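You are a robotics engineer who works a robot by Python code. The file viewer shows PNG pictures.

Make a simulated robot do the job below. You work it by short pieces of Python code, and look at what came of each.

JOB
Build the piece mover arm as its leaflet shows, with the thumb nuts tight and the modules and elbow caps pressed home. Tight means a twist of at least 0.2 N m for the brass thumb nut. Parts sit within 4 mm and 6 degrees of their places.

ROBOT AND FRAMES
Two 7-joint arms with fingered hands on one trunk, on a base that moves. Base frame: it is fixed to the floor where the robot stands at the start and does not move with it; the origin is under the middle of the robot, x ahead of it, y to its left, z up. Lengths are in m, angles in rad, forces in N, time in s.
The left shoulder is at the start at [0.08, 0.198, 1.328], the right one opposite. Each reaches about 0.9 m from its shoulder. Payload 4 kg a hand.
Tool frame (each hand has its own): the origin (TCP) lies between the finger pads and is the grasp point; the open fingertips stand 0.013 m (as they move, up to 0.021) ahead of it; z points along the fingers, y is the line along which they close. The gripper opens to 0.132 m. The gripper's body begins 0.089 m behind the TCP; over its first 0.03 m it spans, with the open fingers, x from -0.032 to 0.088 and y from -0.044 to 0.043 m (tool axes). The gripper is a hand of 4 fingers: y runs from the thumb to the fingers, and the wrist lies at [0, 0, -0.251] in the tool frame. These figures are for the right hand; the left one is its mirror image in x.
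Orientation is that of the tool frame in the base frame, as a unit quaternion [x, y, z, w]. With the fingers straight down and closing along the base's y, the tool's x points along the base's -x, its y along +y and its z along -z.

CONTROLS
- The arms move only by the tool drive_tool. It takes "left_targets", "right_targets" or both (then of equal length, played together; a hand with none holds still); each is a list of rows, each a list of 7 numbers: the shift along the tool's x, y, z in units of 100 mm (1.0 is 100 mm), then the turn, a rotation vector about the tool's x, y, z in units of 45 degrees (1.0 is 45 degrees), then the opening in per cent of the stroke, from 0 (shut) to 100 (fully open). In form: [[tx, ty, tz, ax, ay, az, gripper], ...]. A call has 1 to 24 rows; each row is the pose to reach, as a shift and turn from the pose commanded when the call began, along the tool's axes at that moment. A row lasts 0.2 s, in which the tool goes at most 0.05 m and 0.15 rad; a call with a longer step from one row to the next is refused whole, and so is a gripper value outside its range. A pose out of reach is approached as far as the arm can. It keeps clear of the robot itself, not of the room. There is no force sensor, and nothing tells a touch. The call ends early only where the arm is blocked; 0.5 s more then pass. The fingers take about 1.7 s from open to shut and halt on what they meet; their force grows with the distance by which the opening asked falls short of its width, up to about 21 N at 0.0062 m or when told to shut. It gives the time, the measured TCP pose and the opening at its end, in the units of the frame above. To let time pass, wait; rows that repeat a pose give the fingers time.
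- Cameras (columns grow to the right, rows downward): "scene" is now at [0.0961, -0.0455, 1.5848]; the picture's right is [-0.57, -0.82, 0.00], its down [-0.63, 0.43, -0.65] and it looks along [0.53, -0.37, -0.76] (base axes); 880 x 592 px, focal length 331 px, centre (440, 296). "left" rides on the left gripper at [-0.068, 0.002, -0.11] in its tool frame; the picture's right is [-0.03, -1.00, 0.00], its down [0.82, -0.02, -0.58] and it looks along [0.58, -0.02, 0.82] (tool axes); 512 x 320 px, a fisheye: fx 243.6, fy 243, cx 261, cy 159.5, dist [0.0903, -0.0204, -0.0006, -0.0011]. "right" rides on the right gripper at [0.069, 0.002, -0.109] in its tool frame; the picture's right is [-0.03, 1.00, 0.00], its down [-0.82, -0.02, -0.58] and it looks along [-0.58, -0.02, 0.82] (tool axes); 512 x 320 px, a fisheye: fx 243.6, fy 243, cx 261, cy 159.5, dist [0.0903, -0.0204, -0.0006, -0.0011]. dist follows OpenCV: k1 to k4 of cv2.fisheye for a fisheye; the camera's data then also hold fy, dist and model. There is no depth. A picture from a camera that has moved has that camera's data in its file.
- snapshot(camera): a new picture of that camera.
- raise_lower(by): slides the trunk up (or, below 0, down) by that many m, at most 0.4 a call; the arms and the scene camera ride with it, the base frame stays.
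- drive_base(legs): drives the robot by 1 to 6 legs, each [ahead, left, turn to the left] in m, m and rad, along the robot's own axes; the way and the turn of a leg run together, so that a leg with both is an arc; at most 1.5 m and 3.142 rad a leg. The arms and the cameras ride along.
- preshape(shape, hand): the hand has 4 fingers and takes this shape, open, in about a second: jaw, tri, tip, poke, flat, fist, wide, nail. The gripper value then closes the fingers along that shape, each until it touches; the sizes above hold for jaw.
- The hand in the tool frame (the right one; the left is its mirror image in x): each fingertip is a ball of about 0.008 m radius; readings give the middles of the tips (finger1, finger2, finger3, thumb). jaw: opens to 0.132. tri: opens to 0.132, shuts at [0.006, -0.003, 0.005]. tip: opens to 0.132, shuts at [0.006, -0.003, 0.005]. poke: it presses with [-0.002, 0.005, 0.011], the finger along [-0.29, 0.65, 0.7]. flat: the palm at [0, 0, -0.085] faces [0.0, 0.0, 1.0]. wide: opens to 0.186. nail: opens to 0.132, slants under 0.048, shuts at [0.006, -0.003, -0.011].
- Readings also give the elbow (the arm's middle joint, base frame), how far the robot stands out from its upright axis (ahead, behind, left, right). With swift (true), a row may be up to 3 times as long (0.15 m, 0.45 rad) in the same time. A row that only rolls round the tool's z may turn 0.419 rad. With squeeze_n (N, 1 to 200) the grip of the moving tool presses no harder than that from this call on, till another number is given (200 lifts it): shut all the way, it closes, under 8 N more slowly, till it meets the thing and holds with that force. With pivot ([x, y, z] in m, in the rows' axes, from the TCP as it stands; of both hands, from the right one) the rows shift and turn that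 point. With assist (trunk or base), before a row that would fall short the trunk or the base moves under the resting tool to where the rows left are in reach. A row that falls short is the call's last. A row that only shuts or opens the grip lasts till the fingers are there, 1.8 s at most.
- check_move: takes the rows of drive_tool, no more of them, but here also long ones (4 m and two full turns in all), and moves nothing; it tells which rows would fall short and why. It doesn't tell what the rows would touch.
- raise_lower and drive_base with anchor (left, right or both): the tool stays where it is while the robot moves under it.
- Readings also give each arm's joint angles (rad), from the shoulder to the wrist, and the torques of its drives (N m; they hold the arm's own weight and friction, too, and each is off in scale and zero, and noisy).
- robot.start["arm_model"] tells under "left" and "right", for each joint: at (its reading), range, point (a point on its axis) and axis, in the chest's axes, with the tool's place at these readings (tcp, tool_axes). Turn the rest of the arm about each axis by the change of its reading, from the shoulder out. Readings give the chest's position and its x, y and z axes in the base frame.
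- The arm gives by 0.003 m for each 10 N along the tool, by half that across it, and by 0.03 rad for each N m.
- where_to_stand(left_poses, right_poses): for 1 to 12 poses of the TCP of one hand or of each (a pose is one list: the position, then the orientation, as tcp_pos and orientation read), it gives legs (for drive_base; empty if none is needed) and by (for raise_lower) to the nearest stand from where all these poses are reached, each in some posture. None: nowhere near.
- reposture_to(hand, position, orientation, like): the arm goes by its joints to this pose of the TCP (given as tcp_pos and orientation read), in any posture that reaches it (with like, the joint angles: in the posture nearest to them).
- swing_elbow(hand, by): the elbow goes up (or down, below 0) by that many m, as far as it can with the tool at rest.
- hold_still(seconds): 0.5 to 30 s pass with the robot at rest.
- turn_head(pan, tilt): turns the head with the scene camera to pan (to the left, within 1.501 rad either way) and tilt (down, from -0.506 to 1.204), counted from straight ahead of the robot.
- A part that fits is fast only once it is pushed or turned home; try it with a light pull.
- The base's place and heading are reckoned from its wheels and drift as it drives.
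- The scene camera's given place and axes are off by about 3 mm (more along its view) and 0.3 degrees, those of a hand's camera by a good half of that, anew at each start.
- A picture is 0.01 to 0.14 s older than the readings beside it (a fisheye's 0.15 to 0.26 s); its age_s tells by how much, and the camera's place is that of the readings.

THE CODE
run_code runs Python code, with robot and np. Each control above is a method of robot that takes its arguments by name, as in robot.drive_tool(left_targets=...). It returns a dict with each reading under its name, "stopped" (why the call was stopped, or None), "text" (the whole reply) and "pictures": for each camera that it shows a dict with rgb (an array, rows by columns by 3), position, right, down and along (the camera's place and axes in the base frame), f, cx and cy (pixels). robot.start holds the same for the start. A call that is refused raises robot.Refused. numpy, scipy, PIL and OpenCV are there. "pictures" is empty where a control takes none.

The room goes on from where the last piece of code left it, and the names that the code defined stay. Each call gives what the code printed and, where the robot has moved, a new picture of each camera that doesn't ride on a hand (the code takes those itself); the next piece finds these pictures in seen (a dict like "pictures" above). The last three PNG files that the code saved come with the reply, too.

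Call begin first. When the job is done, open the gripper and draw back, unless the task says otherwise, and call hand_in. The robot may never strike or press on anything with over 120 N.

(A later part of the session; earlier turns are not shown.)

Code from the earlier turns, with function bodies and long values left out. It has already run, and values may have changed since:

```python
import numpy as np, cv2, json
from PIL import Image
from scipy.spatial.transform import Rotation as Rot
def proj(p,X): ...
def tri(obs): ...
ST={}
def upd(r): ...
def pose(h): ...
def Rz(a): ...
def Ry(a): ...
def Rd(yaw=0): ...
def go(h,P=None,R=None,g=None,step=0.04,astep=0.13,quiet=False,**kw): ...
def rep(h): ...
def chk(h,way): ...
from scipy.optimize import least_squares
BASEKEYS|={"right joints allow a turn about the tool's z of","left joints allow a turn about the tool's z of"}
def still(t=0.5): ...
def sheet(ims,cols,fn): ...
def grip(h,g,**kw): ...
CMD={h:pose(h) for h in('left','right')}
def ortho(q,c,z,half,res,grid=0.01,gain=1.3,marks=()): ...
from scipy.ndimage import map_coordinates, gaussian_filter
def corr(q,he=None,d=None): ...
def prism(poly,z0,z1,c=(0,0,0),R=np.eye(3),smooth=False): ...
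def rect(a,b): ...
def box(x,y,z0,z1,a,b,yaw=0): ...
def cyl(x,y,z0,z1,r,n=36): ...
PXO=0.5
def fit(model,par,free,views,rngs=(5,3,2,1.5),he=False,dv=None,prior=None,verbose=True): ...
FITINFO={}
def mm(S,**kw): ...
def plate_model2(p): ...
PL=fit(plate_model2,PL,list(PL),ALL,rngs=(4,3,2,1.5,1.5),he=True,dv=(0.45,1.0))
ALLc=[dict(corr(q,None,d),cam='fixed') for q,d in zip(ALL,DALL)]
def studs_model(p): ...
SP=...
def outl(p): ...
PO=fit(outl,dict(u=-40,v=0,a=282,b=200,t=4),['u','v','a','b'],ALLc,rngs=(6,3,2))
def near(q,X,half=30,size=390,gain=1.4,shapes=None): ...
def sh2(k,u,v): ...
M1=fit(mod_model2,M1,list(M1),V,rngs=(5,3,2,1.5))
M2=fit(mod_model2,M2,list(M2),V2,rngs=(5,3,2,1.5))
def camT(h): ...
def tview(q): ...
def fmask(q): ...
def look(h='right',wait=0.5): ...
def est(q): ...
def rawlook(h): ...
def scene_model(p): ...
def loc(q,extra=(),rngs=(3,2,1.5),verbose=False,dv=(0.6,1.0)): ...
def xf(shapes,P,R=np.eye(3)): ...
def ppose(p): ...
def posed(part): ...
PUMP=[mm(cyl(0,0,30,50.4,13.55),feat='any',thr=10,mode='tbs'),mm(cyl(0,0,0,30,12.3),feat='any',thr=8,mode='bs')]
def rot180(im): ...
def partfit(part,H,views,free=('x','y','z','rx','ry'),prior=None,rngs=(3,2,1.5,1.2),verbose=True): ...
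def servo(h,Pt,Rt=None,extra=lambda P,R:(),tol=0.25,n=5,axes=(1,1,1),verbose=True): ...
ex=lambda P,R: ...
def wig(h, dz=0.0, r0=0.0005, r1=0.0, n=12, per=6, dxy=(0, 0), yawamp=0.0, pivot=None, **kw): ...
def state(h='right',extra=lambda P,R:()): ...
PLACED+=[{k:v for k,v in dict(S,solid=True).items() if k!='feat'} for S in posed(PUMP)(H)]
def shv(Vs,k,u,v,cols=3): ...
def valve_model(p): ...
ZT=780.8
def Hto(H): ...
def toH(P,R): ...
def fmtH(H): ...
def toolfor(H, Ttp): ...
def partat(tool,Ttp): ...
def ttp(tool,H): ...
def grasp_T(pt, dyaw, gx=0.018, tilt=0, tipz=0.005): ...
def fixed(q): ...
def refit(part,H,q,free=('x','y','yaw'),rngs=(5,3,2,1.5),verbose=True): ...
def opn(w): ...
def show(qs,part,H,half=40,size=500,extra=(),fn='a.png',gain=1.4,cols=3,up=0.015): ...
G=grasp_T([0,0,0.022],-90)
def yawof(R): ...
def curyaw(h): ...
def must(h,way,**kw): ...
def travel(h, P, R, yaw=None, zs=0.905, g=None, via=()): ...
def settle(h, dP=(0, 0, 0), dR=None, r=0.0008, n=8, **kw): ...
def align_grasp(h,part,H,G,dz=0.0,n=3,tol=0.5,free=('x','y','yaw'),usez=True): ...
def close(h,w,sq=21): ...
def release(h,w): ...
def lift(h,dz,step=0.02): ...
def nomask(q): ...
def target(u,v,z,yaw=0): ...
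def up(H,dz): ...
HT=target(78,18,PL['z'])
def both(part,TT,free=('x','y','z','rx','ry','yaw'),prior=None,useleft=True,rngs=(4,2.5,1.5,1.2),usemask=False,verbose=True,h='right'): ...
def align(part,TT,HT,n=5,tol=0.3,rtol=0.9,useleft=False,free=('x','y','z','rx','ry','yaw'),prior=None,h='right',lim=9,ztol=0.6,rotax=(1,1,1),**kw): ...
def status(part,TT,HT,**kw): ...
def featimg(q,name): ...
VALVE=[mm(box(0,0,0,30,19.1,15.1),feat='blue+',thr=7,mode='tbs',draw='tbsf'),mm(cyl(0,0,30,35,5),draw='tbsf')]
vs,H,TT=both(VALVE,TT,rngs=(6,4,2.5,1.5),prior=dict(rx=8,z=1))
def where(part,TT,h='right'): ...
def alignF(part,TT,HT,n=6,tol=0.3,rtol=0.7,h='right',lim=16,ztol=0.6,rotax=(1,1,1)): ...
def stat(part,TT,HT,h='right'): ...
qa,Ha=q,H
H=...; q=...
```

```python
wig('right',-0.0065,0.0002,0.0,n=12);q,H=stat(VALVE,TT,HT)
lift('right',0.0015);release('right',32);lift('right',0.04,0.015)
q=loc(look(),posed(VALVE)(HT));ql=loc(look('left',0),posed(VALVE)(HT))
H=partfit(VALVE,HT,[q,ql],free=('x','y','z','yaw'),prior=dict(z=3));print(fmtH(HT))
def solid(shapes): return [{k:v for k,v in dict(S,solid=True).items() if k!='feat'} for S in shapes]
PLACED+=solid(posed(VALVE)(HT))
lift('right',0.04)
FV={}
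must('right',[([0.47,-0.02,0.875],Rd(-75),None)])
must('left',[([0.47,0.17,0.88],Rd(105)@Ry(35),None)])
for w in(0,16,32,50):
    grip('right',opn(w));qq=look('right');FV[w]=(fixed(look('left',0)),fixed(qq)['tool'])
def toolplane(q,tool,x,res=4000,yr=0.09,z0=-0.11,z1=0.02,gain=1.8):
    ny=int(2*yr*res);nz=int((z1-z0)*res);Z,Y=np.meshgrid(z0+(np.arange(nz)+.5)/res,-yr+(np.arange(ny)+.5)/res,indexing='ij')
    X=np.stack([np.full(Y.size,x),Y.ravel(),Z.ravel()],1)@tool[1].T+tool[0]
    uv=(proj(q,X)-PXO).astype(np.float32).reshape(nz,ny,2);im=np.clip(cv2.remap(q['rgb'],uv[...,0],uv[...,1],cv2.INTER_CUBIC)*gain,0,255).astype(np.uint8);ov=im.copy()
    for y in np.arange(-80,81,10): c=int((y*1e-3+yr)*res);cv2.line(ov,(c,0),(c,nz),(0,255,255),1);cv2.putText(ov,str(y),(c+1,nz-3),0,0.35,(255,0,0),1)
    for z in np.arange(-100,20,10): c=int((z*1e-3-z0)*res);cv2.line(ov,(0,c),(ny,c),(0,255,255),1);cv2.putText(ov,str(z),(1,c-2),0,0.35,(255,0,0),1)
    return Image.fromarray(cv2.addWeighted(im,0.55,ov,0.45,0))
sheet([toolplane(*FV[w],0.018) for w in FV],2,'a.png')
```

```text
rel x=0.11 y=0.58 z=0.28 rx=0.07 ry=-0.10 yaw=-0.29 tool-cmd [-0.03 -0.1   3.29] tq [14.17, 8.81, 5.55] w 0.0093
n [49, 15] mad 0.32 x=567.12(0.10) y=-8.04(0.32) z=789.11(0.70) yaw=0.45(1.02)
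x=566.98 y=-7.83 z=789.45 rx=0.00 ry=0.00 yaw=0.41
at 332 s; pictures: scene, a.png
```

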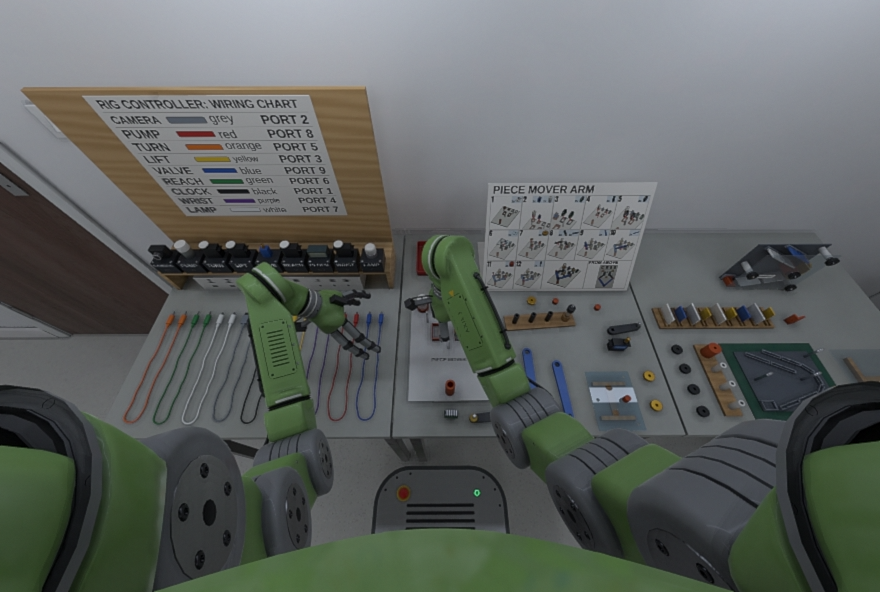

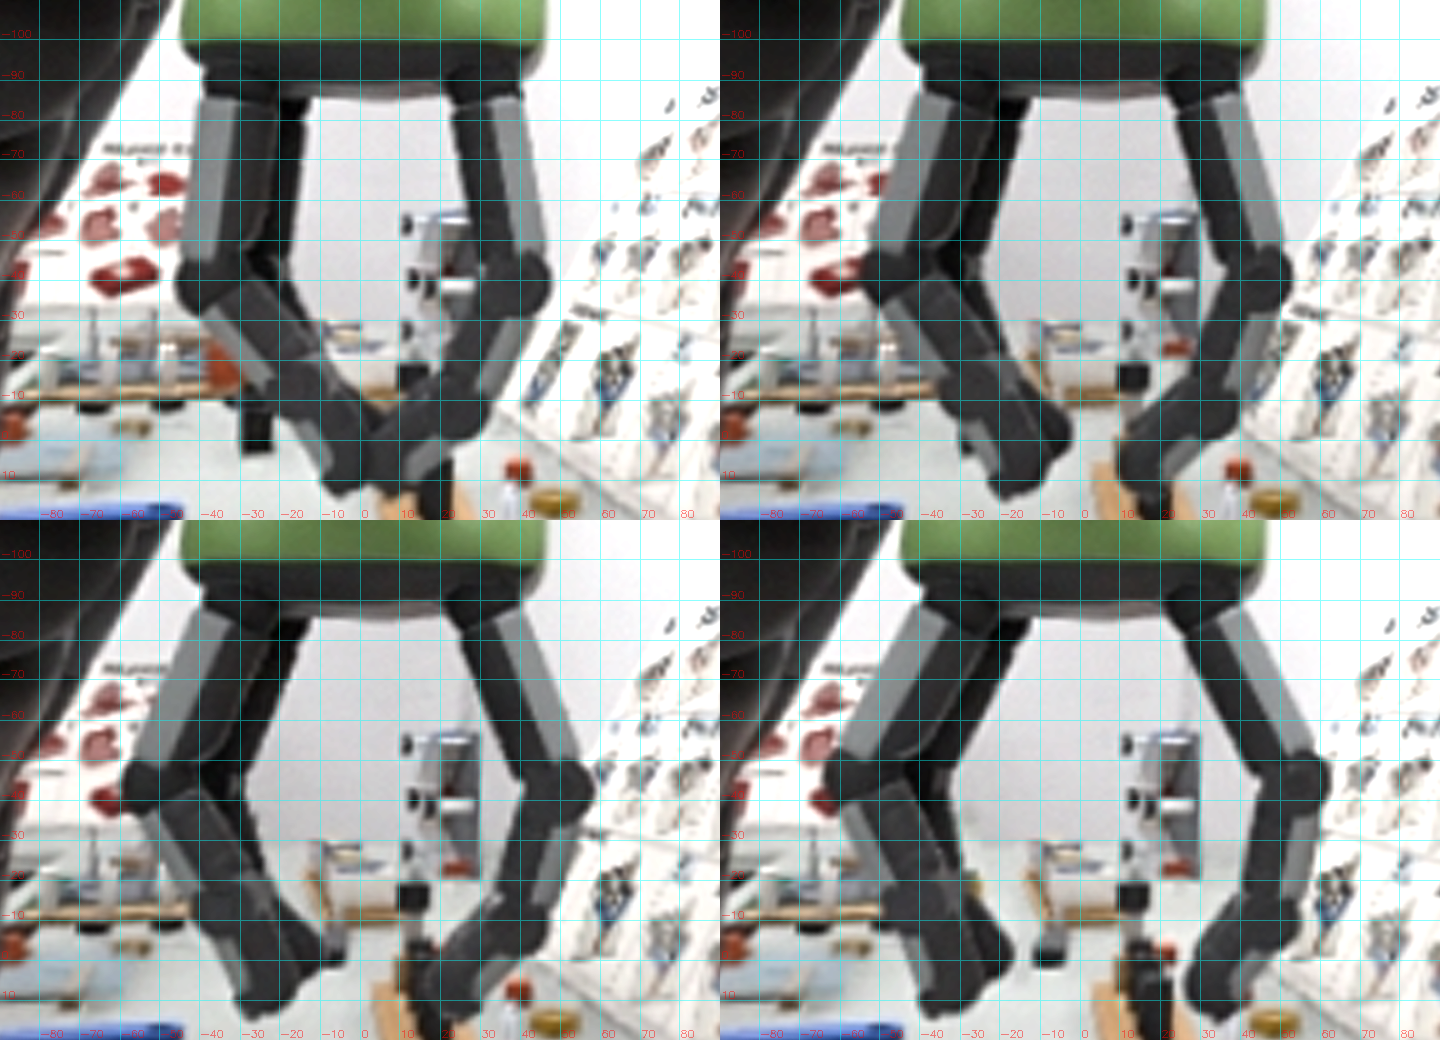

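```python
def finger_pts(tipy,thumb=False):
    t=abs(tipy);T=[5,16,24,33,74]
    if thumb: k=(np.interp(t,T,[37,45,51,55,72]),np.interp(t,T,[-39,-40,-42,-45,-55]));j=(np.interp(t,T,[17,27,33,41,76]),np.interp(t,T,[-14,-14,-15,-16,-19]))
    else: k=(np.interp(t,T,[39,44,50,54,72]),np.interp(t,T,[-39,-39,-42,-44,-55]));j=(np.interp(t,T,[24,31,39,47,79]),np.interp(t,T,[-10,-8,-9,-10,-17]))
    ch=np.array([(t,5),j,k,(31,-89)],float);out=[]
    for (a,b),(ra,rb) in zip(zip(ch[:-1],ch[1:]),[(8,9.5),(9.5,10),(10,10)]):
        for s in np.linspace(0,1,7): out.append((*(a+(b-a)*s),ra+(rb-ra)*s))
    return np.array(out)
def hand_spheres(tn,tf,h='right'):
    S=[]
    for x,t,sg,th in[(18,tn,1,0),(-18,tf,1,0),(-18,tf,-1,0),(18,tn,-1,1)]:
        f=finger_pts(t,th);S.append(np.c_[np.full(len(f),x if h=='right' else -x),sg*f[:,0],f[:,1],f[:,2]])
    S.append(np.array([[70 if h=='right' else -70,y,-112,20] for y in(-10,10)]))
    return np.concatenate(S)
def sdf_prism(S,X):
    V=S['V']*1000;n=S['n'];u=V[n]-V[0];hgt=np.linalg.norm(u);u/=hgt
    z=(X-V[0])@u;Xp=X-np.outer(z,u);a=V[:n];b=np.roll(a,-1,0);e=b-a
    t=np.clip(np.einsum('kij,ij->ki',Xp[:,None]-a[None],e)/(e*e).sum(1),0,1);d=np.linalg.norm(Xp[:,None]-a[None]-t[...,None]*e[None],axis=2).min(1)
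    ins=(np.einsum('kij,ij->ki',Xp[:,None]-a[None],np.cross(e,u))<0).all(1);d=np.where(ins,-d,d);dz=np.maximum(-z,z-hgt)
    return np.where((d<0)&(dz<0),np.maximum(d,dz),np.hypot(np.maximum(d,0),np.maximum(dz,0)))
def clearance(tool,tn,tf,obst,h='right'):
    S=hand_spheres(tn,tf,h);X=S[:,:3]@tool[1].T+tool[0]*1000;out={}
    for nm,o in obst.items(): out[nm]=round(float(min((sdf_prism(s_,X)-S[:,3]).min() for s_ in (o if isinstance(o,list) else [o]))),1)
    return dict(sorted(out.items(),key=lambda kv:kv[1])[:4])
def obstacles():
    L=plate_model2(PL);O=dict(zip(['ring','vsock','msock1','msock2','ssockL','ssockR','post'],L))
    O.update(zip(['studL','studR','studF'],studs_model(SP)[:3]));O['plate']=outl(PO)[0]
    O.update(OBST);return O
OBST=dict(pump=posed(PUMP)(target(78,68,PL['z'])),valve=posed(VALVE)(HT)+[mm(cyl(HT['x'],HT['y'],HT['z'],HT['z']+42,2.5))])
MOD=[mm(box(0,0,0,18,31.7,13.8),feat='green+',thr=4,mode='tbs',draw='tbsf'),mm(box(0,0,18,23,28,12),draw='tbsf')]
for nm,v in(('m1',-28),('m2',-72)):
    HM=target(78,v,PL['z']+2)
    for dyaw,gx,tilt,tn,tf in[(0,0,0,15,15),(180,0,0,15,15),(0,0,0,19,19),(180,0,0,19,19),(-90,.018,0,24,5),(90,.018,0,24,5),(-90,.018,-30,24,5),(90,.018,-30,24,5)]:
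        print(nm,dyaw,gx,tilt,tn,clearance(toolfor(HM,grasp_T([0,0,0.013],dyaw,gx,tilt)),tn,tf,obstacles()))
    if nm=='m1': OBST['mod1']=posed(MOD)(target(78,v,PL['z']))
del OBST['mod1']
```

```text
m1 0 0 0 15 {'msock1': 0.7, 'valve': 1.2, 'plate': 7.0, 'vsock': 7.1}
m1 180 0 0 15 {'msock1': 0.7, 'valve': 1.2, 'plate': 7.0, 'vsock': 7.2}
m1 0 0 0 19 {'valve': -0.1, 'msock1': 3.4, 'vsock': 5.1, 'msock2': 6.8}
m1 180 0 0 19 {'valve': -0.1, 'msock1': 3.4, 'vsock': 5.1, 'msock2': 6.8}
m1 -90 0.018 0 24 {'studR': -1.0, 'msock2': -0.7, 'msock1': 0.7, 'plate': 7.0}
m1 90 0.018 0 24 {'valve': -5.8, 'vsock': -4.5, 'msock1': 0.7, 'plate': 7.0}
m1 -90 0.018 -30 24 {'msock1': 0.7, 'studR': 4.6, 'plate': 7.0, 'msock2': 17.4}
m1 90 0.018 -30 24 {'studR': -5.4, 'valve': -0.1, 'msock1': 0.7, 'plate': 7.0}
m2 0 0 0 15 {'mod1': 0.6, 'msock2': 0.7, 'plate': 7.0, 'msock1': 9.0}
m2 180 0 0 15 {'mod1': 0.6, 'msock2': 0.7, 'plate': 7.0, 'msock1': 9.0}
m2 0 0 0 19 {'mod1': -1.7, 'msock2': 3.4, 'msock1': 6.8, 'plate': 7.0}
m2 180 0 0 19 {'mod1': -1.7, 'msock2': 3.4, 'msock1': 6.8, 'plate': 7.0}
m2 -90 0.018 0 24 {'msock2': 0.7, 'studR': 4.2, 'plate': 7.0, 'msock1': 26.8}
m2 90 0.018 0 24 {'mod1': -7.2, 'msock1': -0.7, 'msock2': 0.7, 'studR': 4.3}
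m2 -90 0.018 -30 24 {'studR': -10.7, 'msock2': 0.7, 'plate': 7.0, 'ssockR': 24.0}
m2 90 0.018 -30 24 {'msock2': 0.7, 'studR': 1.6, 'mod1': 4.1, 'plate': 7.0}
at 332 s; pictures: none, as the robot has not moved
```

```python
print('tray near-right rim',tri([sh2(3,270,501),sh2(4,779,391),sh2(13,768,1414)]))
print('tray near-left rim',tri([sh2(3,350,499),sh2(4,876,393),sh2(13,683,1417)]))
print('pin tip',tri([sh2(2,1182,56),sh2(9,367,1009),sh2(10,862,1114)]))
print('sq hole',tri([sh2(2,1128,68),sh2(6,441,698),sh2(11,1384,1171)]))
print('burnt shaft',tri([sh2(3,225,523),sh2(4,719,407),sh2(5,1176,374),sh2(13,819,1430)]))
sheet([ortho(ALLc[25],(0.71,-0.03),0.81,(0.11,0.11),3400),ortho(ALLc[14],(0.28,-0.08),0.787,(0.06,0.075),5000)],2,'a.png')
```

```text
tray near-right rim (array([ 0.6865, -0.0237,  0.7838]), array([0.0009, 0.0007, 0.0006]))
tray near-left rim (array([0.6863, 0.0694, 0.7849]), array([0.0015, 0.0009, 0.0014]))
pin tip (array([ 0.2703, -0.0811,  0.8131]), array([0.0009, 0.001 , 0.001 ]))
sq hole (array([ 0.2789, -0.1515,  0.7908]), array([0.0007, 0.0013, 0.001 ]))
burnt shaft (array([ 0.671 , -0.0683,  0.8329]), array([0.0009, 0.0006, 0.0012, 0.0006]))
at 332 s; pictures: a.png
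```

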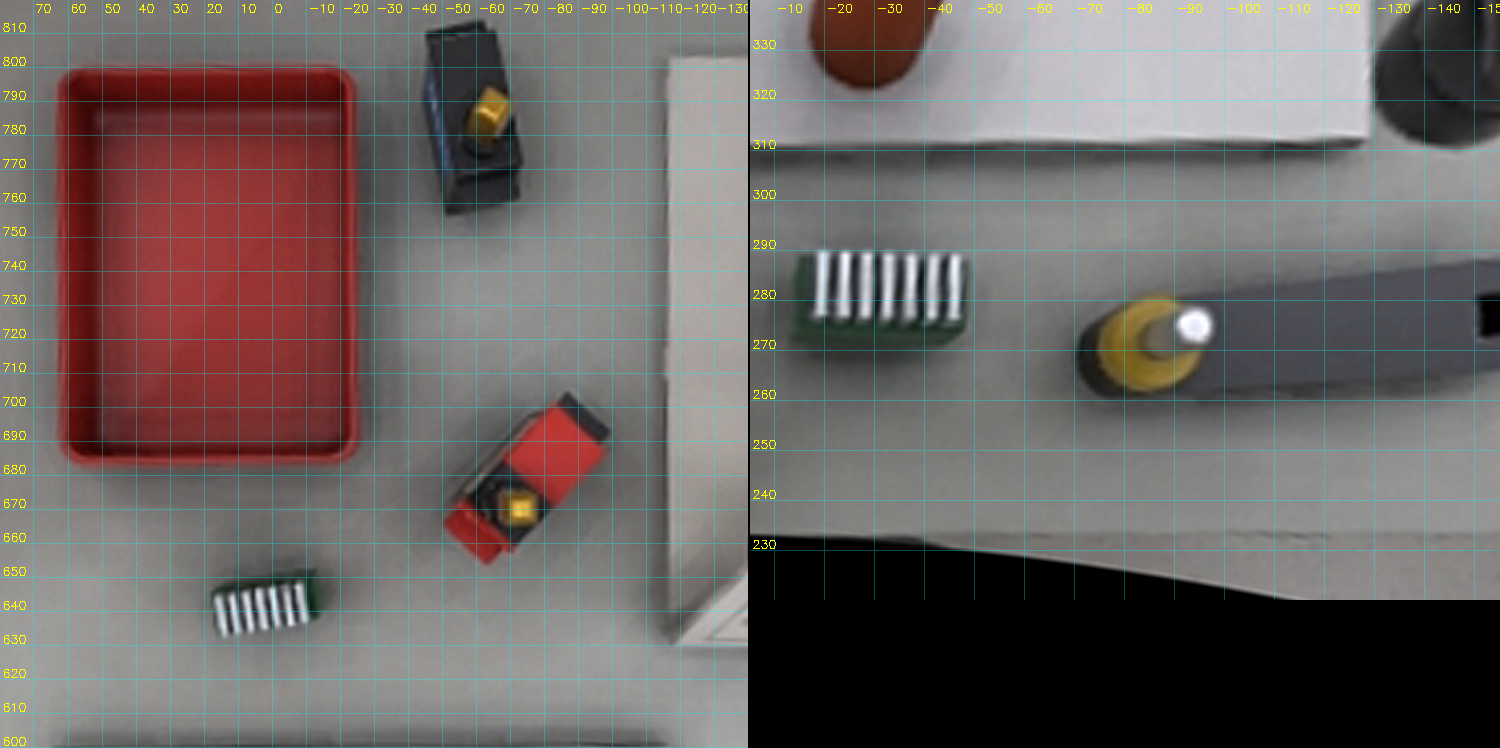

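```python
def hand_spheres(tn,tf,h='right'):
    S=[];sx=1 if h=='right' else -1
    for x,t,sg,th in[(18,tn,1,0),(-18,tf,1,0),(-18,tf,-1,0),(18,tn,-1,1)]:
        f=finger_pts(t,th);S.append(np.c_[np.full(len(f),x*sx),sg*f[:,0],f[:,1],f[:,2]])
    S.append(np.array([[x*sx,y,z,10] for y in(-14,0,14) for x in(45,62,79) for z in(-99,-120)]))
    S.append(np.array([[x*sx,y,-99,10] for y in(-35,-12,12,35) for x in(-23,0,23)]))
    return np.concatenate(S)
OBST.update(tray=[mm(box(744,22.5,ZT,808,116,93))],burnt=[mm(box(677,-74,ZT,820,56,22,-45)),mm(cyl(671,-68.3,ZT,836,6))],servo2=[mm(box(786,-58,ZT,820,54,20,7)),mm(cyl(777,-60,ZT,836,6))],
  armY=[mm(box(274.5,-116,ZT,790,92,22,-83)),mm(cyl(270.3,-81,ZT,799,9)),mm(cyl(270.3,-81,ZT,814,3.5))],table=[mm(box(530,-200,700,ZT,600,1500))],
  leaflet=[mm(prism([(630,-110),(805,-110),(805,-550),(630,-550)][::-1],ZT,ZT+6)),mm(prism(rect(320,440),-4,0,(630+160*0.47,-330,787+160*0.883),Ry(-62)))])
HM2=dict(x=M2['x'],y=M2['y'],z=ZT,rx=0,ry=0,yaw=M2['yaw']);HM1=dict(x=M1['x'],y=M1['y'],z=ZT,rx=0,ry=0,yaw=M1['yaw']+180)
for tilt in(-10,-15,-20):
    G=grasp_T([0,0,0.0135],-90,0.018,tilt)
    print(tilt,'pick far',clearance(toolfor(HM2,G),29,29,obstacles()),clearance(toolfor(HM2,G),23,5,obstacles()))
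    print(tilt,'place 1',clearance(toolfor(target(78,-28,PL['z']+2.5),G),23,5,obstacles()),clearance(toolfor(target(78,-28,PL['z']+2.5),G),28,28,obstacles()))
for tilt in(0,-8):
    G=grasp_T([0,0,0.0135],-90,0.018,tilt)
    print(tilt,'pick near',clearance(toolfor(HM1,G),29,29,obstacles()),clearance(toolfor(HM1,G),23,5,obstacles()))
    print(tilt,'place 2',clearance(toolfor(target(78,-72,PL['z']+2.5),G),23,5,obstacles()),clearance(toolfor(target(78,-72,PL['z']+2.5),G),28,28,obstacles()))
```

```text
-10 pick far {'tray': -1.3, 'table': 5.5, 'burnt': 6.3, 'pump': 33.3} {'tray': 1.9, 'table': 5.5, 'burnt': 14.2, 'pump': 33.4}
-10 place 1 {'studR': -1.7, 'msock1': 1.1, 'msock2': 6.5, 'plate': 8.0} {'studR': -8.3, 'msock1': 4.0, 'plate': 8.0, 'msock2': 8.9}
-15 pick far {'tray': -0.3, 'burnt': 5.3, 'table': 5.5, 'pump': 28.4} {'tray': 3.3, 'table': 5.5, 'burnt': 15.5, 'pump': 28.7}
-15 place 1 {'studR': -0.5, 'msock1': 1.1, 'plate': 8.0, 'msock2': 9.6} {'studR': -10.6, 'msock1': 4.0, 'plate': 8.0, 'msock2': 11.6}
-20 pick far {'tray': 0.7, 'burnt': 4.0, 'table': 5.5, 'pump': 23.6} {'tray': 4.5, 'table': 5.5, 'burnt': 16.8, 'pump': 23.8}
-20 place 1 {'studR': 0.8, 'msock1': 1.1, 'plate': 8.0, 'msock2': 12.6} {'studR': -12.4, 'msock1': 4.0, 'plate': 8.0, 'msock2': 14.4}
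0 pick near {'armY': -2.7, 'table': 5.5, 'plate': 23.3, 'post': 40.0} {'armY': 0.9, 'table': 5.5, 'plate': 23.5, 'post': 37.6}
0 place 2 {'msock2': 1.1, 'studR': 4.3, 'plate': 8.0, 'table': 16.7} {'msock2': 4.0, 'studR': 4.3, 'plate': 8.0, 'table': 16.7}
-8 pick near {'armY': -0.5, 'table': 5.5, 'plate': 23.2, 'post': 36.3} {'armY': 2.6, 'table': 5.5, 'plate': 23.4, 'post': 36.3}
-8 place 2 {'studR': -1.0, 'msock2': 1.1, 'plate': 8.0, 'table': 16.7} {'studR': -0.5, 'msock2': 4.0, 'plate': 8.0, 'table': 16.7}
at 332 s; pictures: none, as the robot has not moved
```

```python
LEFTVIEW=([0.47,0.17,0.86],Rd(105)@Ry(15))
must('left',[(*LEFTVIEW,None)])
def trunk(by):
    r=upd(robot.raise_lower(by=by,anchor='both'));print(r['stopped'],r['chest position'],[np.round((pose(h)[0]-CMD[h][0])*1000,1) for h in CMD],{k:v for k,v in r.items() if k not in BASEKEYS})
    for h in CMD:
        P,R=pose(h)
        if np.linalg.norm(P-CMD[h][0])>0.004: CMD[h]=(P,R)
G=grasp_T([0,0,0.0135],0,0.0,0)
P,R=toolfor(HM2,G);print(P,clearance((P,R),20,20,obstacles()))
travel('right',np.array([0.55,-0.03,0.89]),R,zs=0.89,g=opn(50))
print(chk('right',[(P+[0,0,0.07],R,None),(P,R,None)]))
print(ST['chest position'],ST['trunk travel left (down, up)'])
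```

```text
[0.6393 0.003  0.7993] {'tray': 4.5, 'table': 5.5, 'plate': 12.0, 'pump': 13.6}
right hand would fall short: row 2 (row 2: the arm is stretched; short by 0.04 m and 0.0 rad; the last pose is in reach with the trunk moved by -0.05 m; with assist the robot looks for a place from which the rows are in reach)
right fingertips at the last pose, as now bent (base frame): [[0.871, -0.392, 0.794], [0.877, -0.356, 0.794], [0.942, -0.367, 0.795], [0.936, -0.403, 0.795]]
[0.2987, -0.1776, 1.3397] [-0.75, 0.09]
at 340 s; pictures: scene
```

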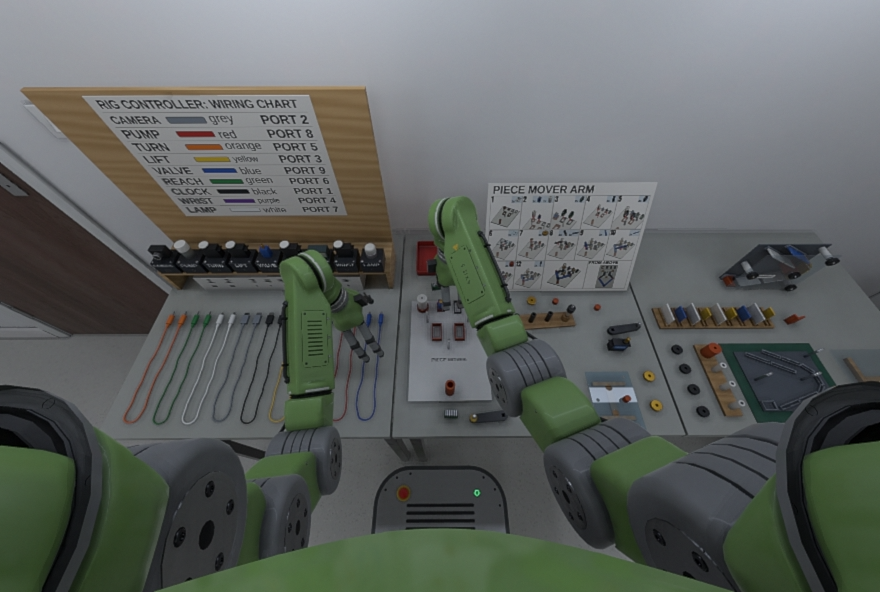

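```python
trunk(-0.11)
must('right',[(P+[0,0,0.08],R,opn(26))]);grip('right',opn(26));rep('right')
print(chk('right',[(P,R,None)]))
q=loc(look());print(q['n'],q['mad'],q['d'])
HM2=refit(MOD,HM2,q);show([q],MOD,HM2,half=70)
```

```text
None [0.298, -0.1769, 1.2941] [array([-1.2,  2.6,  0.4]), array([ 0.1, -0.3,  2.6])] {'right hand out of reach, approached as far as the arm can': 'row 1'}
right P [0.6386 0.0034 0.8817] err mm [-0.7  0.4  2.4] rot deg [ 0.04 -0.16  0.01] w 0.0263 q [-0.351, 0.855, 0.175, 0.679, 2.419, 2.107, -0.532]
every row is in reach
right fingertips at the last pose, as now bent (base frame): [[0.883, -0.394, 0.796], [0.889, -0.358, 0.796], [0.93, -0.365, 0.797], [0.923, -0.401, 0.797]]
295 0.15147618257192816 [-0.2873 -0.1954  0.4271 -0.0333 -0.587   0.1048]
n [23] mad 0.20 x=639.31(0.83) y=2.90(0.27) yaw=100.11(3.29)
at 347 s; pictures: scene, a.png
```

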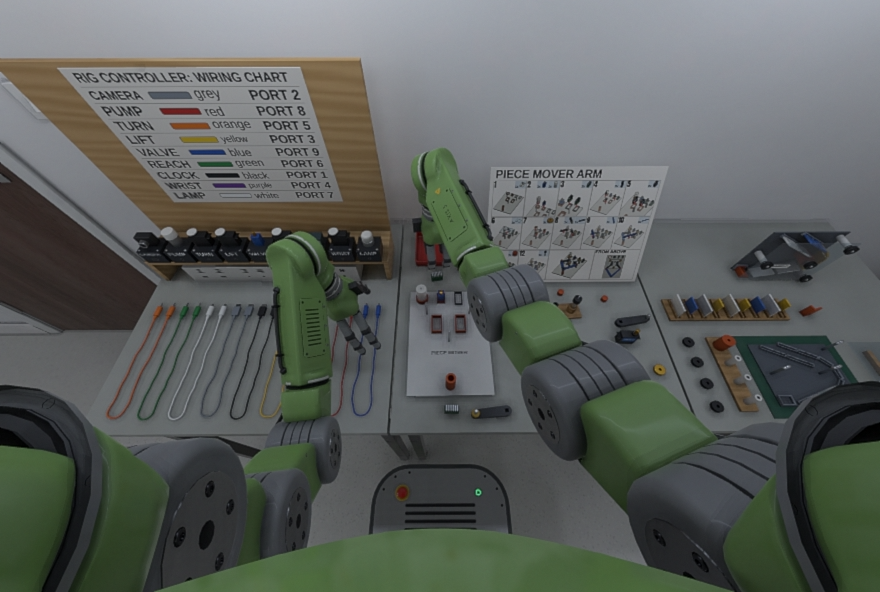

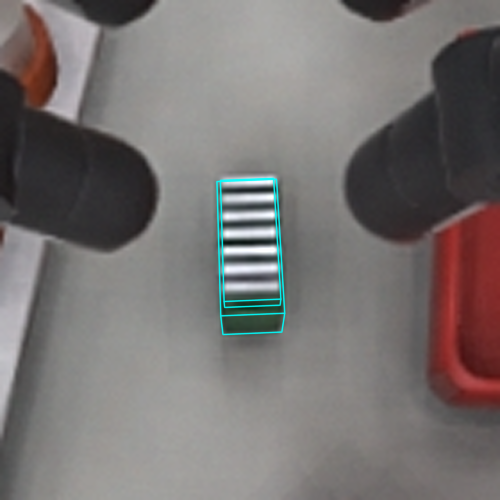

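```python
def modparts(p):
    L=[mm(box(0,0,0,p['h'],p['a'],p['b']),feat='nr',thr=15,mode='bs',draw='tbs')]
    for k in range(-3,4): L.append(mm(box(p['o']+k*p['pit'],0,p['ft']-0.6,p['ft'],p['th'],p['fw']),feat='light',thr=25,mode='T',draw='T'))
    return L
def two(p): return xf(modparts(p),np.array([p['x1'],p['y1'],p['z']])*1e-3,Rz(p['yaw1']))+xf(modparts(p),np.array([p['x2'],p['y2'],p['z']])*1e-3,Rz(p['yaw2']))
MP=dict(x1=M1['x'],y1=M1['y'],yaw1=M1['yaw'],x2=M2['x'],y2=M2['y'],yaw2=M2['yaw'],z=ZT,h=18.5,a=31.7,b=13.8,o=0,pit=4,ft=23,th=2,fw=12)
VV=[ALLc[12+k] for k in(2,8,9,10,3,4,5,13)]+[q]
for ft in(22,23,24,25):
    m=fit(two,dict(MP,ft=ft),['ft','pit','th','fw'],VV,rngs=(1.5,1.2,1),verbose=False);print(ft,round(m['ft'],2),sum((np.abs(a)<0.4).sum() for a in FITINFO['rs']))
MP=fit(two,m,[k for k in MP if k not in('h',)],VV,rngs=(1.5,1.2,1))
MOD=modparts(MP)
sheet([near(v,[0.28,-0.03,0.8],half=24,shapes=two(MP)[:8]) for v in VV[:2]]+[near(v,[0.639,0.003,0.8],half=24,shapes=two(MP)[8:]) for v in (VV[5],VV[8])],4,'a.png')
```

```text
22 26.28 563
23 26.25 888
24 26.24 1101
25 26.25 1071
n [106, 119, 101, 92, 74, 69, 110, 78, 94] mad 0.18 x1=279.35(0.13) y1=-29.31(0.11) yaw1=88.54(0.59) x2=639.34(0.12) y2=2.95(0.12) yaw2=99.25(0.54) z=780.80(0.26) a=31.26(0.21) b=13.58(0.22) o=0.11(0.11) pit=4.02(0.02) ft=26.17(0.32) th=2.04(0.07) fw=7.33(29.95)
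at 347 s; pictures: a.png
```

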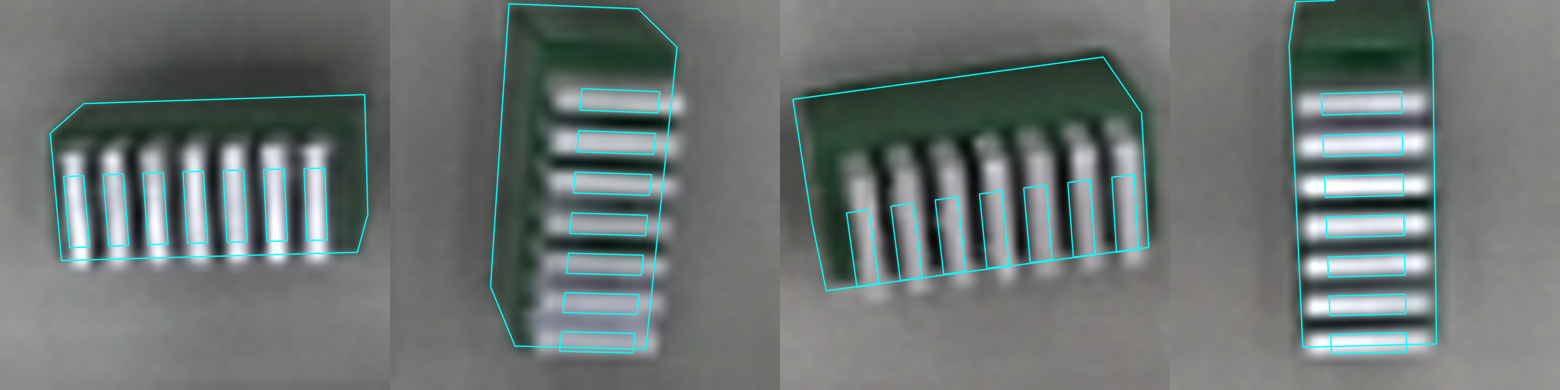

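```python
MP.update(fw=11.6,h=20,ft=26.1,o=0,pit=4,th=2,a=31.6,b=13.7);MOD=modparts(MP);MOD[0]['mode']='tbs';MOD[0]['feat']='green+';MOD[0]['thr']=4
MOD[0]['keep']=lambda X,q:np.ones(len(X),bool)
HM2.update(x=MP['x2'],y=MP['y2'],yaw=MP['yaw2']);HM1.update(x=MP['x1'],y=MP['y1'],yaw=MP['yaw1']+180)
G=grasp_T([0,0,0.015],0,0.0,0);P,R=toolfor(HM2,G)
go('right',P+[0,0,0.03],R,step=0.02,quiet=True)
q,HM2=align_grasp('right',MOD,HM2,G,dz=0.03,n=1,free=('x','y'))
go('right',CMD['right'][0]+[0,0,-0.03],step=0.01,quiet=True)
q,HM2=align_grasp('right',MOD,HM2,G,free=('x','y'))
print(close('right',14));q1=fixed(look());print(q1['tips'])
H1=refit(MOD,HM2,nomask(q1),rngs=(1.5,1.5));TT=ttp(q1['tool'],H1);print(TT[0],G[0])
lift('right',0.01,0.005);lift('right',0.03)
q2=fixed(look());H2=partat(q2['tool'],TT);print(fmtH(H2))
sheet([near(qq,ppose(HH)[0]+[0,0,.015],45,500,1.6,posed(MOD)(HH)) for qq,HH in((q,HM2),(q1,H1),(q2,H2))],3,'a.png')
```

```text
align x=639.39 y=3.45 z=780.80 rx=0.00 ry=0.00 yaw=99.25 n 204 e [-0.43 -0.21 -2.96] rot [0.05 0.03 0.02]
  align x=638.70 y=3.90 z=780.80 rx=0.00 ry=0.00 yaw=99.25 n 215 e [-0.61  0.67  1.13] rot [ 0.01 -0.01  0.03]
  align x=639.83 y=2.91 z=780.80 rx=0.00 ry=0.00 yaw=99.25 n 267 e [-0.92  0.21  1.21] rot [0.03 0.03 0.06]
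  align x=638.56 y=3.31 z=780.80 rx=0.00 ry=0.00 yaw=99.25 n 263 e [ 0.66 -0.11 -1.48] rot [0.08 0.03 0.04]
  align x=638.64 y=2.48 z=780.80 rx=0.00 ry=0.00 yaw=99.25 n 271 e [ 0.19 -0.48  1.3 ] rot [0.02 0.07 0.04]
  align x=639.30 y=3.45 z=780.80 rx=0.00 ry=0.00 yaw=99.25 n 267 e [-0.23  0.54 -0.68] rot [0.04 0.03 0.03]
0.0078
[[ 16.9   5.6   3.1]
 [-18.2  10.9   5.5]
 [-18.6 -12.6   6.1]
 [ 17.5  -9.    3.6]]
n [2] mad 0.03 x=639.22(9.88) y=3.96(1.80) yaw=99.14(9.82)
[-0.0011  0.0002  0.0206] [0.   0.   0.02]
x=638.57 y=3.59 z=819.88 rx=0.02 ry=0.02 yaw=99.11
at 366 s; pictures: scene, a.png
```

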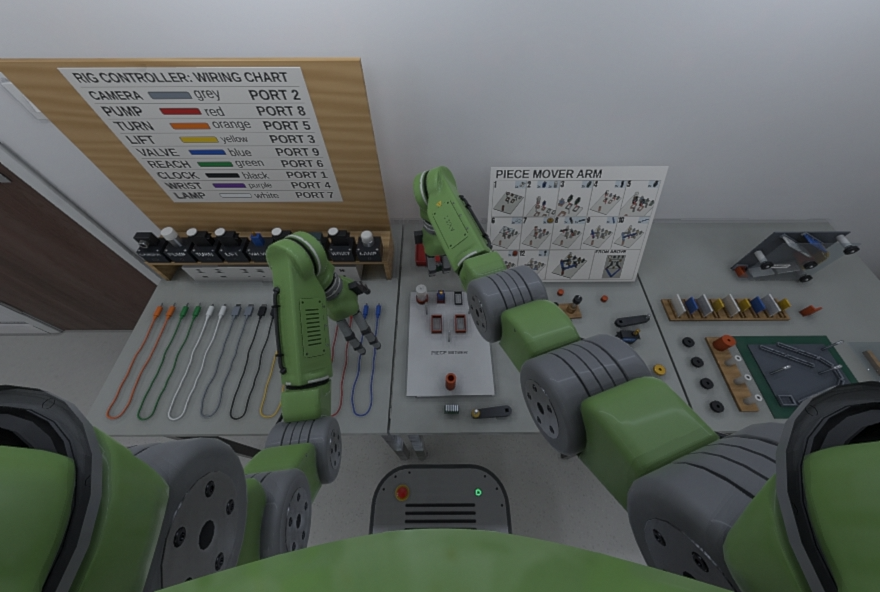

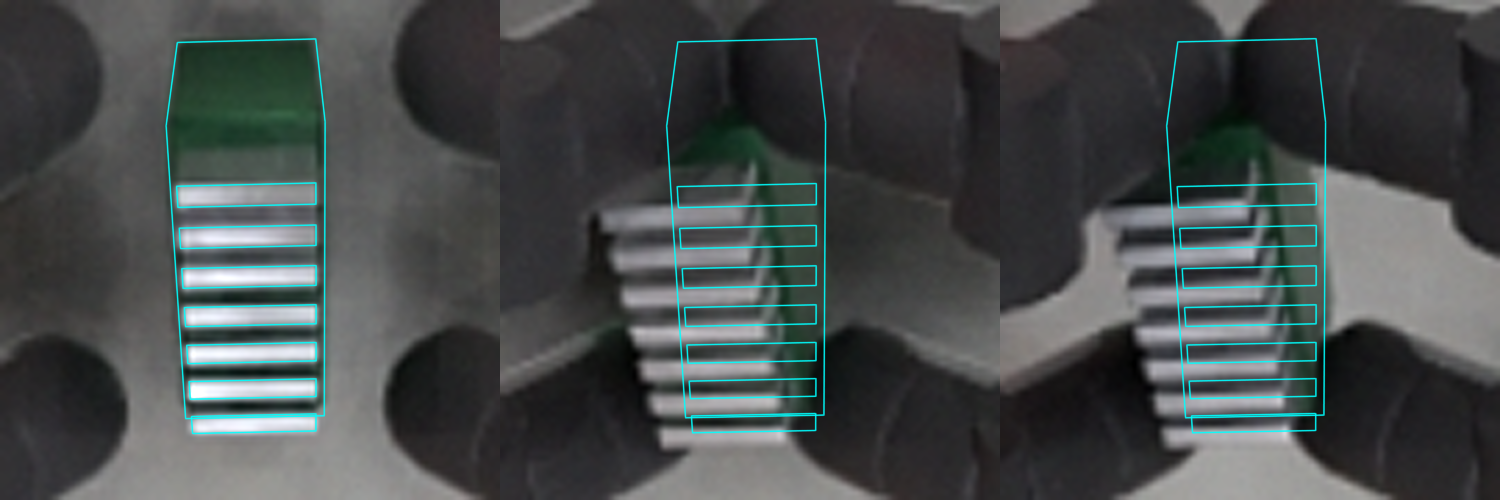

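```python
lift('right',0.04)
must('right',[([0.52,-0.03,0.885],CMD['right'][1],None),([0.40,-0.03,0.885],Rd(10),None)])
go('right',[0.40,-0.03,0.835],step=0.015)
q=loc(look());ql=loc(look('left',0));print(q['n'],ql['n'],q['tips'])
H=partat(q['tool'],TT)
sheet([near(q,ppose(H)[0]+[0,0,.015],45,700,1.6),rot180(near(ql,ppose(H)[0]+[0,0,.015],35,700,1.6))],2,'a.png')
```

```text
right P [ 0.3998 -0.031   0.837 ] err mm [-0.2 -1.   2. ] rot deg [-0.14  0.08  0.02] w 0.0045 q [-0.485, -0.321, 0.878, 1.358, 2.182, 2.468, 0.92]
261 227 [[ 18.5   4.2   2.6]
 [-17.4   8.2   4.1]
 [-18.3  -5.1   2.2]
 [ 19.9  -6.4   3.2]]
at 374 s; pictures: scene, a.png
```

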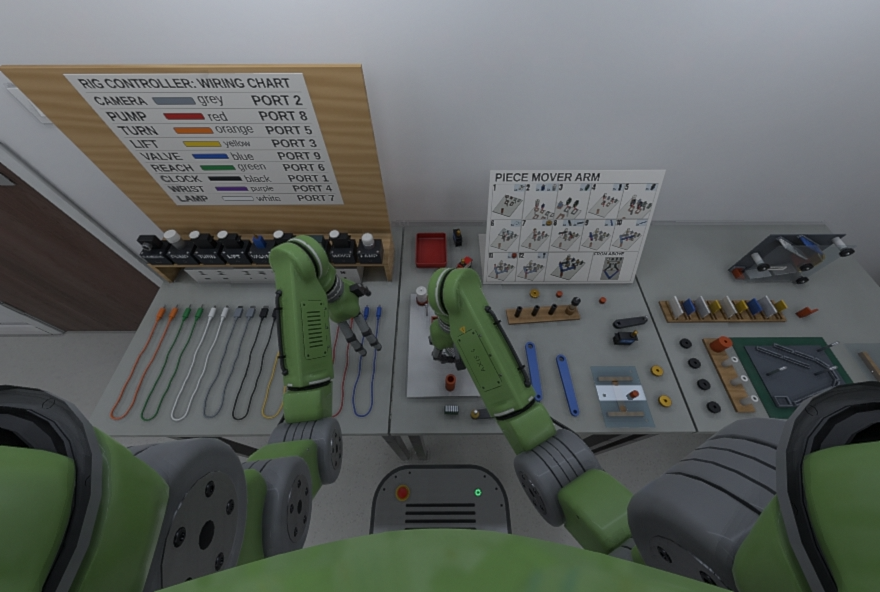

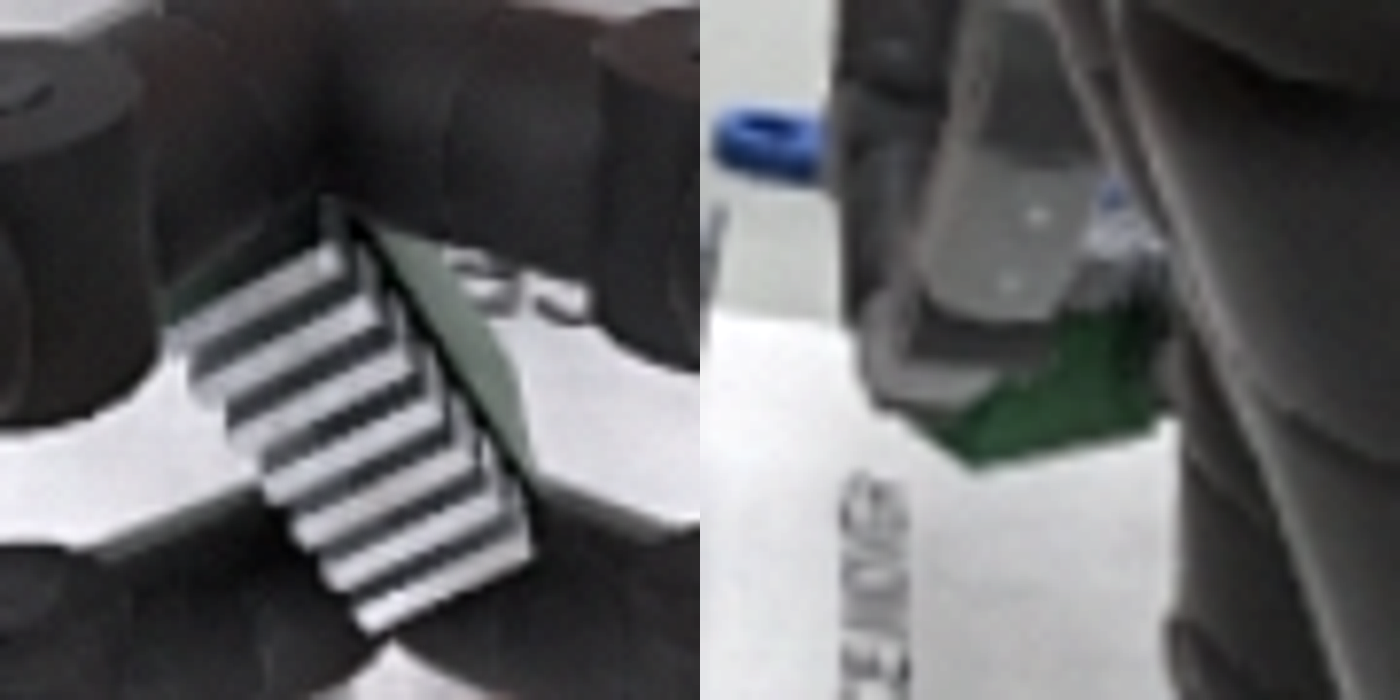

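```python
def uncrop(q,X,half,size,pts,rot=False):
    u,v=proj(corr(q),X)[0];Hh,Wd=q['rgb'].shape[:2];u=int(np.clip(u,half,Wd-half));v=int(np.clip(v,half,Hh-half))
    pts=np.array(pts,float)
    if rot: pts=size-pts
    return pts*(2*half/size)+[u-half,v-half]
X0=ppose(H)[0]+[0,0,.015]
uv=uncrop(q,X0,45,700,[(175,335),(332,252),(368,622),(528,545)])
obj=np.array([(-12,-5.8,26),(-12,5.8,26),(12,-5.8,26),(12,5.8,26)])*1e-3
def pnp(H0,obs,prior):
    ks=list(H0)
    def f(x):
        Hh=dict(zip(ks,x));P,R=ppose(Hh)
        return np.r_[np.concatenate([(proj(qq,o@R.T+P)-u).ravel() for qq,o,u in obs])/0.5,[(Hh[k]-H0[k])/prior.get(k,50) for k in ks]]
    s=least_squares(f,[H0[k] for k in ks]);return dict(zip(ks,s.x)),s.fun
Hs,res=pnp(dict(H,yaw=35),[(q,obj,uv)],dict(z=3,rx=20,ry=10));print(fmtH(H),'|',fmtH(Hs),res.round(1))
Hs=partfit(MOD,Hs,[nomask(q),nomask(ql)],free=('x','y','z','rx','ry','yaw'),prior=dict(z=2,rx=6,ry=6,yaw=4),rngs=(1.5,1.5,1.2))
sheet([near(q,X0,45,700,1.6,posed(MOD)(Hs)),rot180(near(ql,X0,35,700,1.6,posed(MOD)(Hs)))],2,'a.png')
```

```text
x=401.00 y=-30.88 z=815.47 rx=-0.08 ry=-0.02 yaw=9.99 | x=402.94 y=-29.27 z=815.86 rx=3.07 ry=-4.14 yaw=39.70 [-0.5  0.5  0.5 -0.6  0.8 -0.5 -0.9  0.6  0.   0.   0.1  0.2 -0.4  0.1]
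n [212, 5] mad 0.14 x=401.62(0.82) y=-29.47(1.03) z=815.87(0.50) rx=1.86(1.92) ry=-1.36(1.43) yaw=39.60(1.21)
at 374 s; pictures: a.png
```

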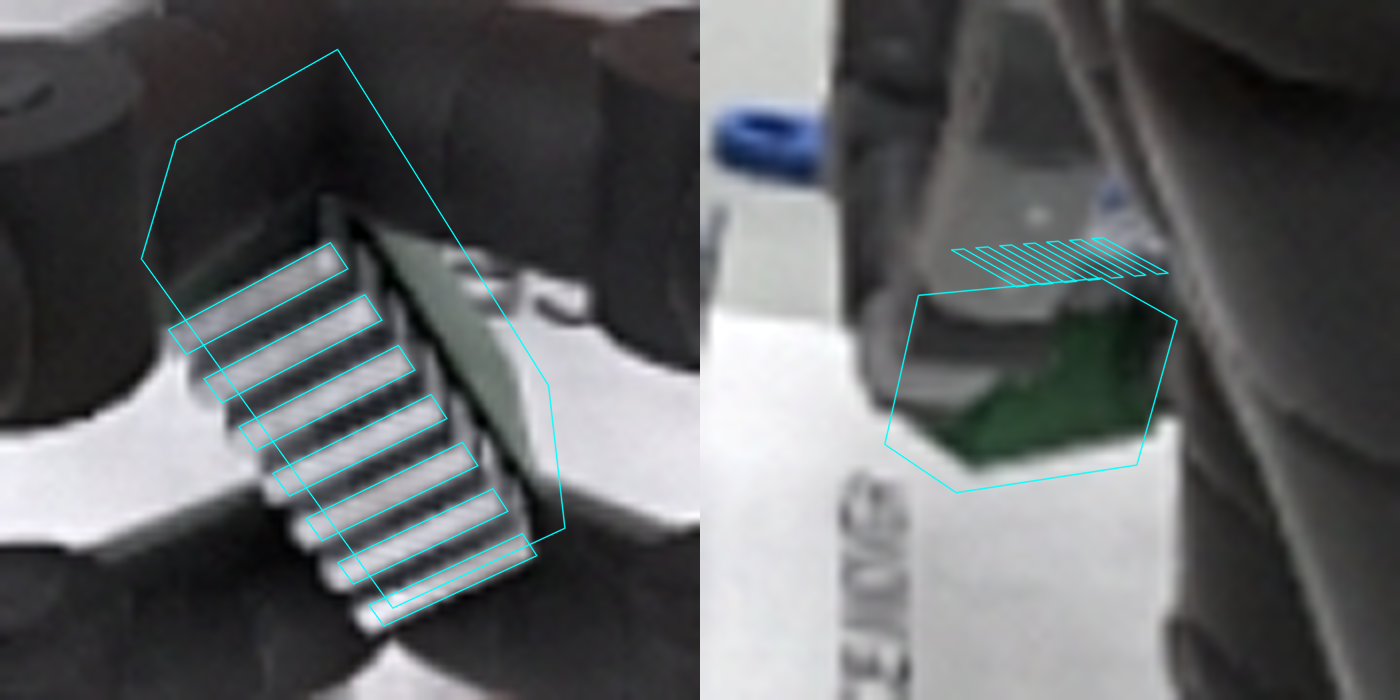

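```python
lift('right',-0.025,0.01);lift('right',-0.0045,0.002);still()
print(ST['right_joint torques'],pose('right')[0])
release('right',12);release('right',40);lift('right',0.035,0.012)
q=loc(look());ql=loc(look('left',0))
Hs.update(z=PL['z'],rx=0,ry=0)
MB=[MOD[0]]
Hs=refit(MB,Hs,[q,ql],rngs=(7,4,2));Hs=refit(MOD,Hs,[q,ql],rngs=(1.5,1.2))
show([q,ql],MOD,Hs,half=40,size=500)
```

```text
[-0.79, 6.54, 9.27, 5.67, -0.31, 0.11, 0.05] [ 0.4    -0.0302  0.807 ]
n [24, 31] mad 0.62 x=400.98(0.21) y=-30.90(0.15) yaw=47.61(1.00)
n [181, 32] mad 0.16 x=400.79(0.18) y=-30.75(0.16) yaw=48.69(0.71)
at 380 s; pictures: scene, a.png
```

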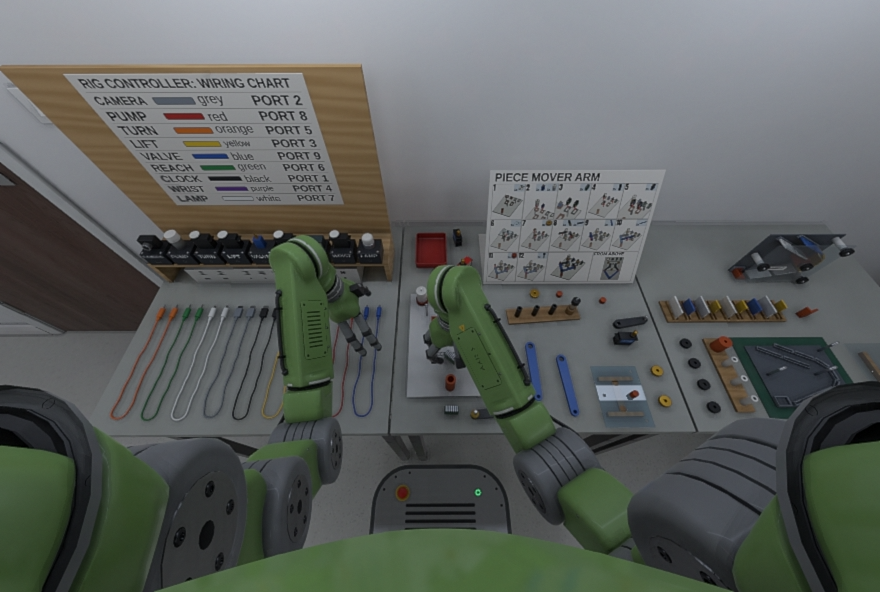

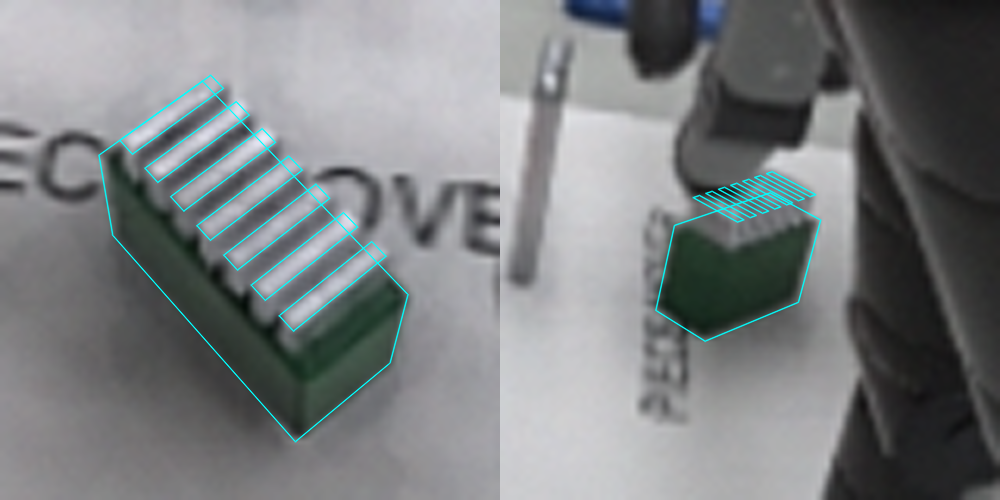

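```python
def grasp_TL(pt,dyaw,tilt=0,tipz=0.005):
    Rpt=Rd(dyaw)@Ry(-tilt);Rtp=Rpt.T
    return np.array([-0.018,0,tipz])-Rtp@np.array(pt),Rtp
HM=target(78,-28,PL['z']+2.5)
for tilt in(0,-10,-20):
    G=grasp_T([0,0,0.0145],180,0.018,tilt);print('R',tilt,clearance(toolfor(HM,G),14,5,obstacles()),clearance(toolfor(HM,G),18,18,obstacles()))
G=grasp_TL([0,0,0.0145],180);print('L',clearance(toolfor(HM,G),14,5,obstacles(),'left'),clearance(toolfor(HM,G),18,18,obstacles(),'left'))
for a in(0,180):
    Hq=dict(Hs,yaw=Hs['yaw']+a);print('L pick',a,yawof(toolfor(Hq,G)[1]),clearance(toolfor(Hq,G),21,21,obstacles(),'left'))
G2=grasp_T([0,0,0.0135],-90,0.018,0)
for a in(0,180):
    Hq=dict(Hs,yaw=Hs['yaw']+a);print('R pick',a,yawof(toolfor(Hq,G2)[1]),clearance(toolfor(Hq,G2),29,29,obstacles()))
print(ST['left_joint angles'],ST['chest position'])
```

```text
R 0 {'studR': -4.5, 'valve': 1.7, 'msock1': 2.0, 'plate': 9.0} {'studR': -3.9, 'valve': -0.2, 'msock1': 4.1, 'msock2': 8.9}
R -10 {'studR': -0.9, 'msock1': 2.0, 'valve': 2.5, 'plate': 9.0} {'studR': -1.9, 'valve': 0.6, 'msock1': 4.1, 'msock2': 8.9}
R -20 {'msock1': 2.0, 'studR': 3.2, 'valve': 4.0, 'plate': 9.0} {'studR': 0.9, 'valve': 1.7, 'msock1': 4.1, 'msock2': 8.7}
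L {'valve': 1.7, 'msock1': 2.0, 'plate': 9.0, 'msock2': 11.2} {'valve': -0.2, 'msock1': 4.1, 'msock2': 8.9, 'vsock': 9.0}
L pick 0 -131.3072702300195 {'studF': -8.2, 'plate': 6.5, 'table': 15.2, 'ssockL': 15.8}
L pick 180 48.692729769980524 {'post': -9.9, 'plate': 6.5, 'table': 15.2, 'studF': 19.8}
R pick 0 -41.307270230019455 {'studF': -5.8, 'plate': 5.5, 'ssockL': 11.4, 'ssockR': 13.1}
R pick 180 138.69272976998053 {'post': -3.7, 'plate': 5.5, 'table': 14.2, 'studF': 18.5}
[0.112, 0.093, 0.171, 1.827, 2.243, 2.745, -0.902] [0.2977, -0.1765, 1.3038]
at 380 s; pictures: none, as the robot has not moved
```

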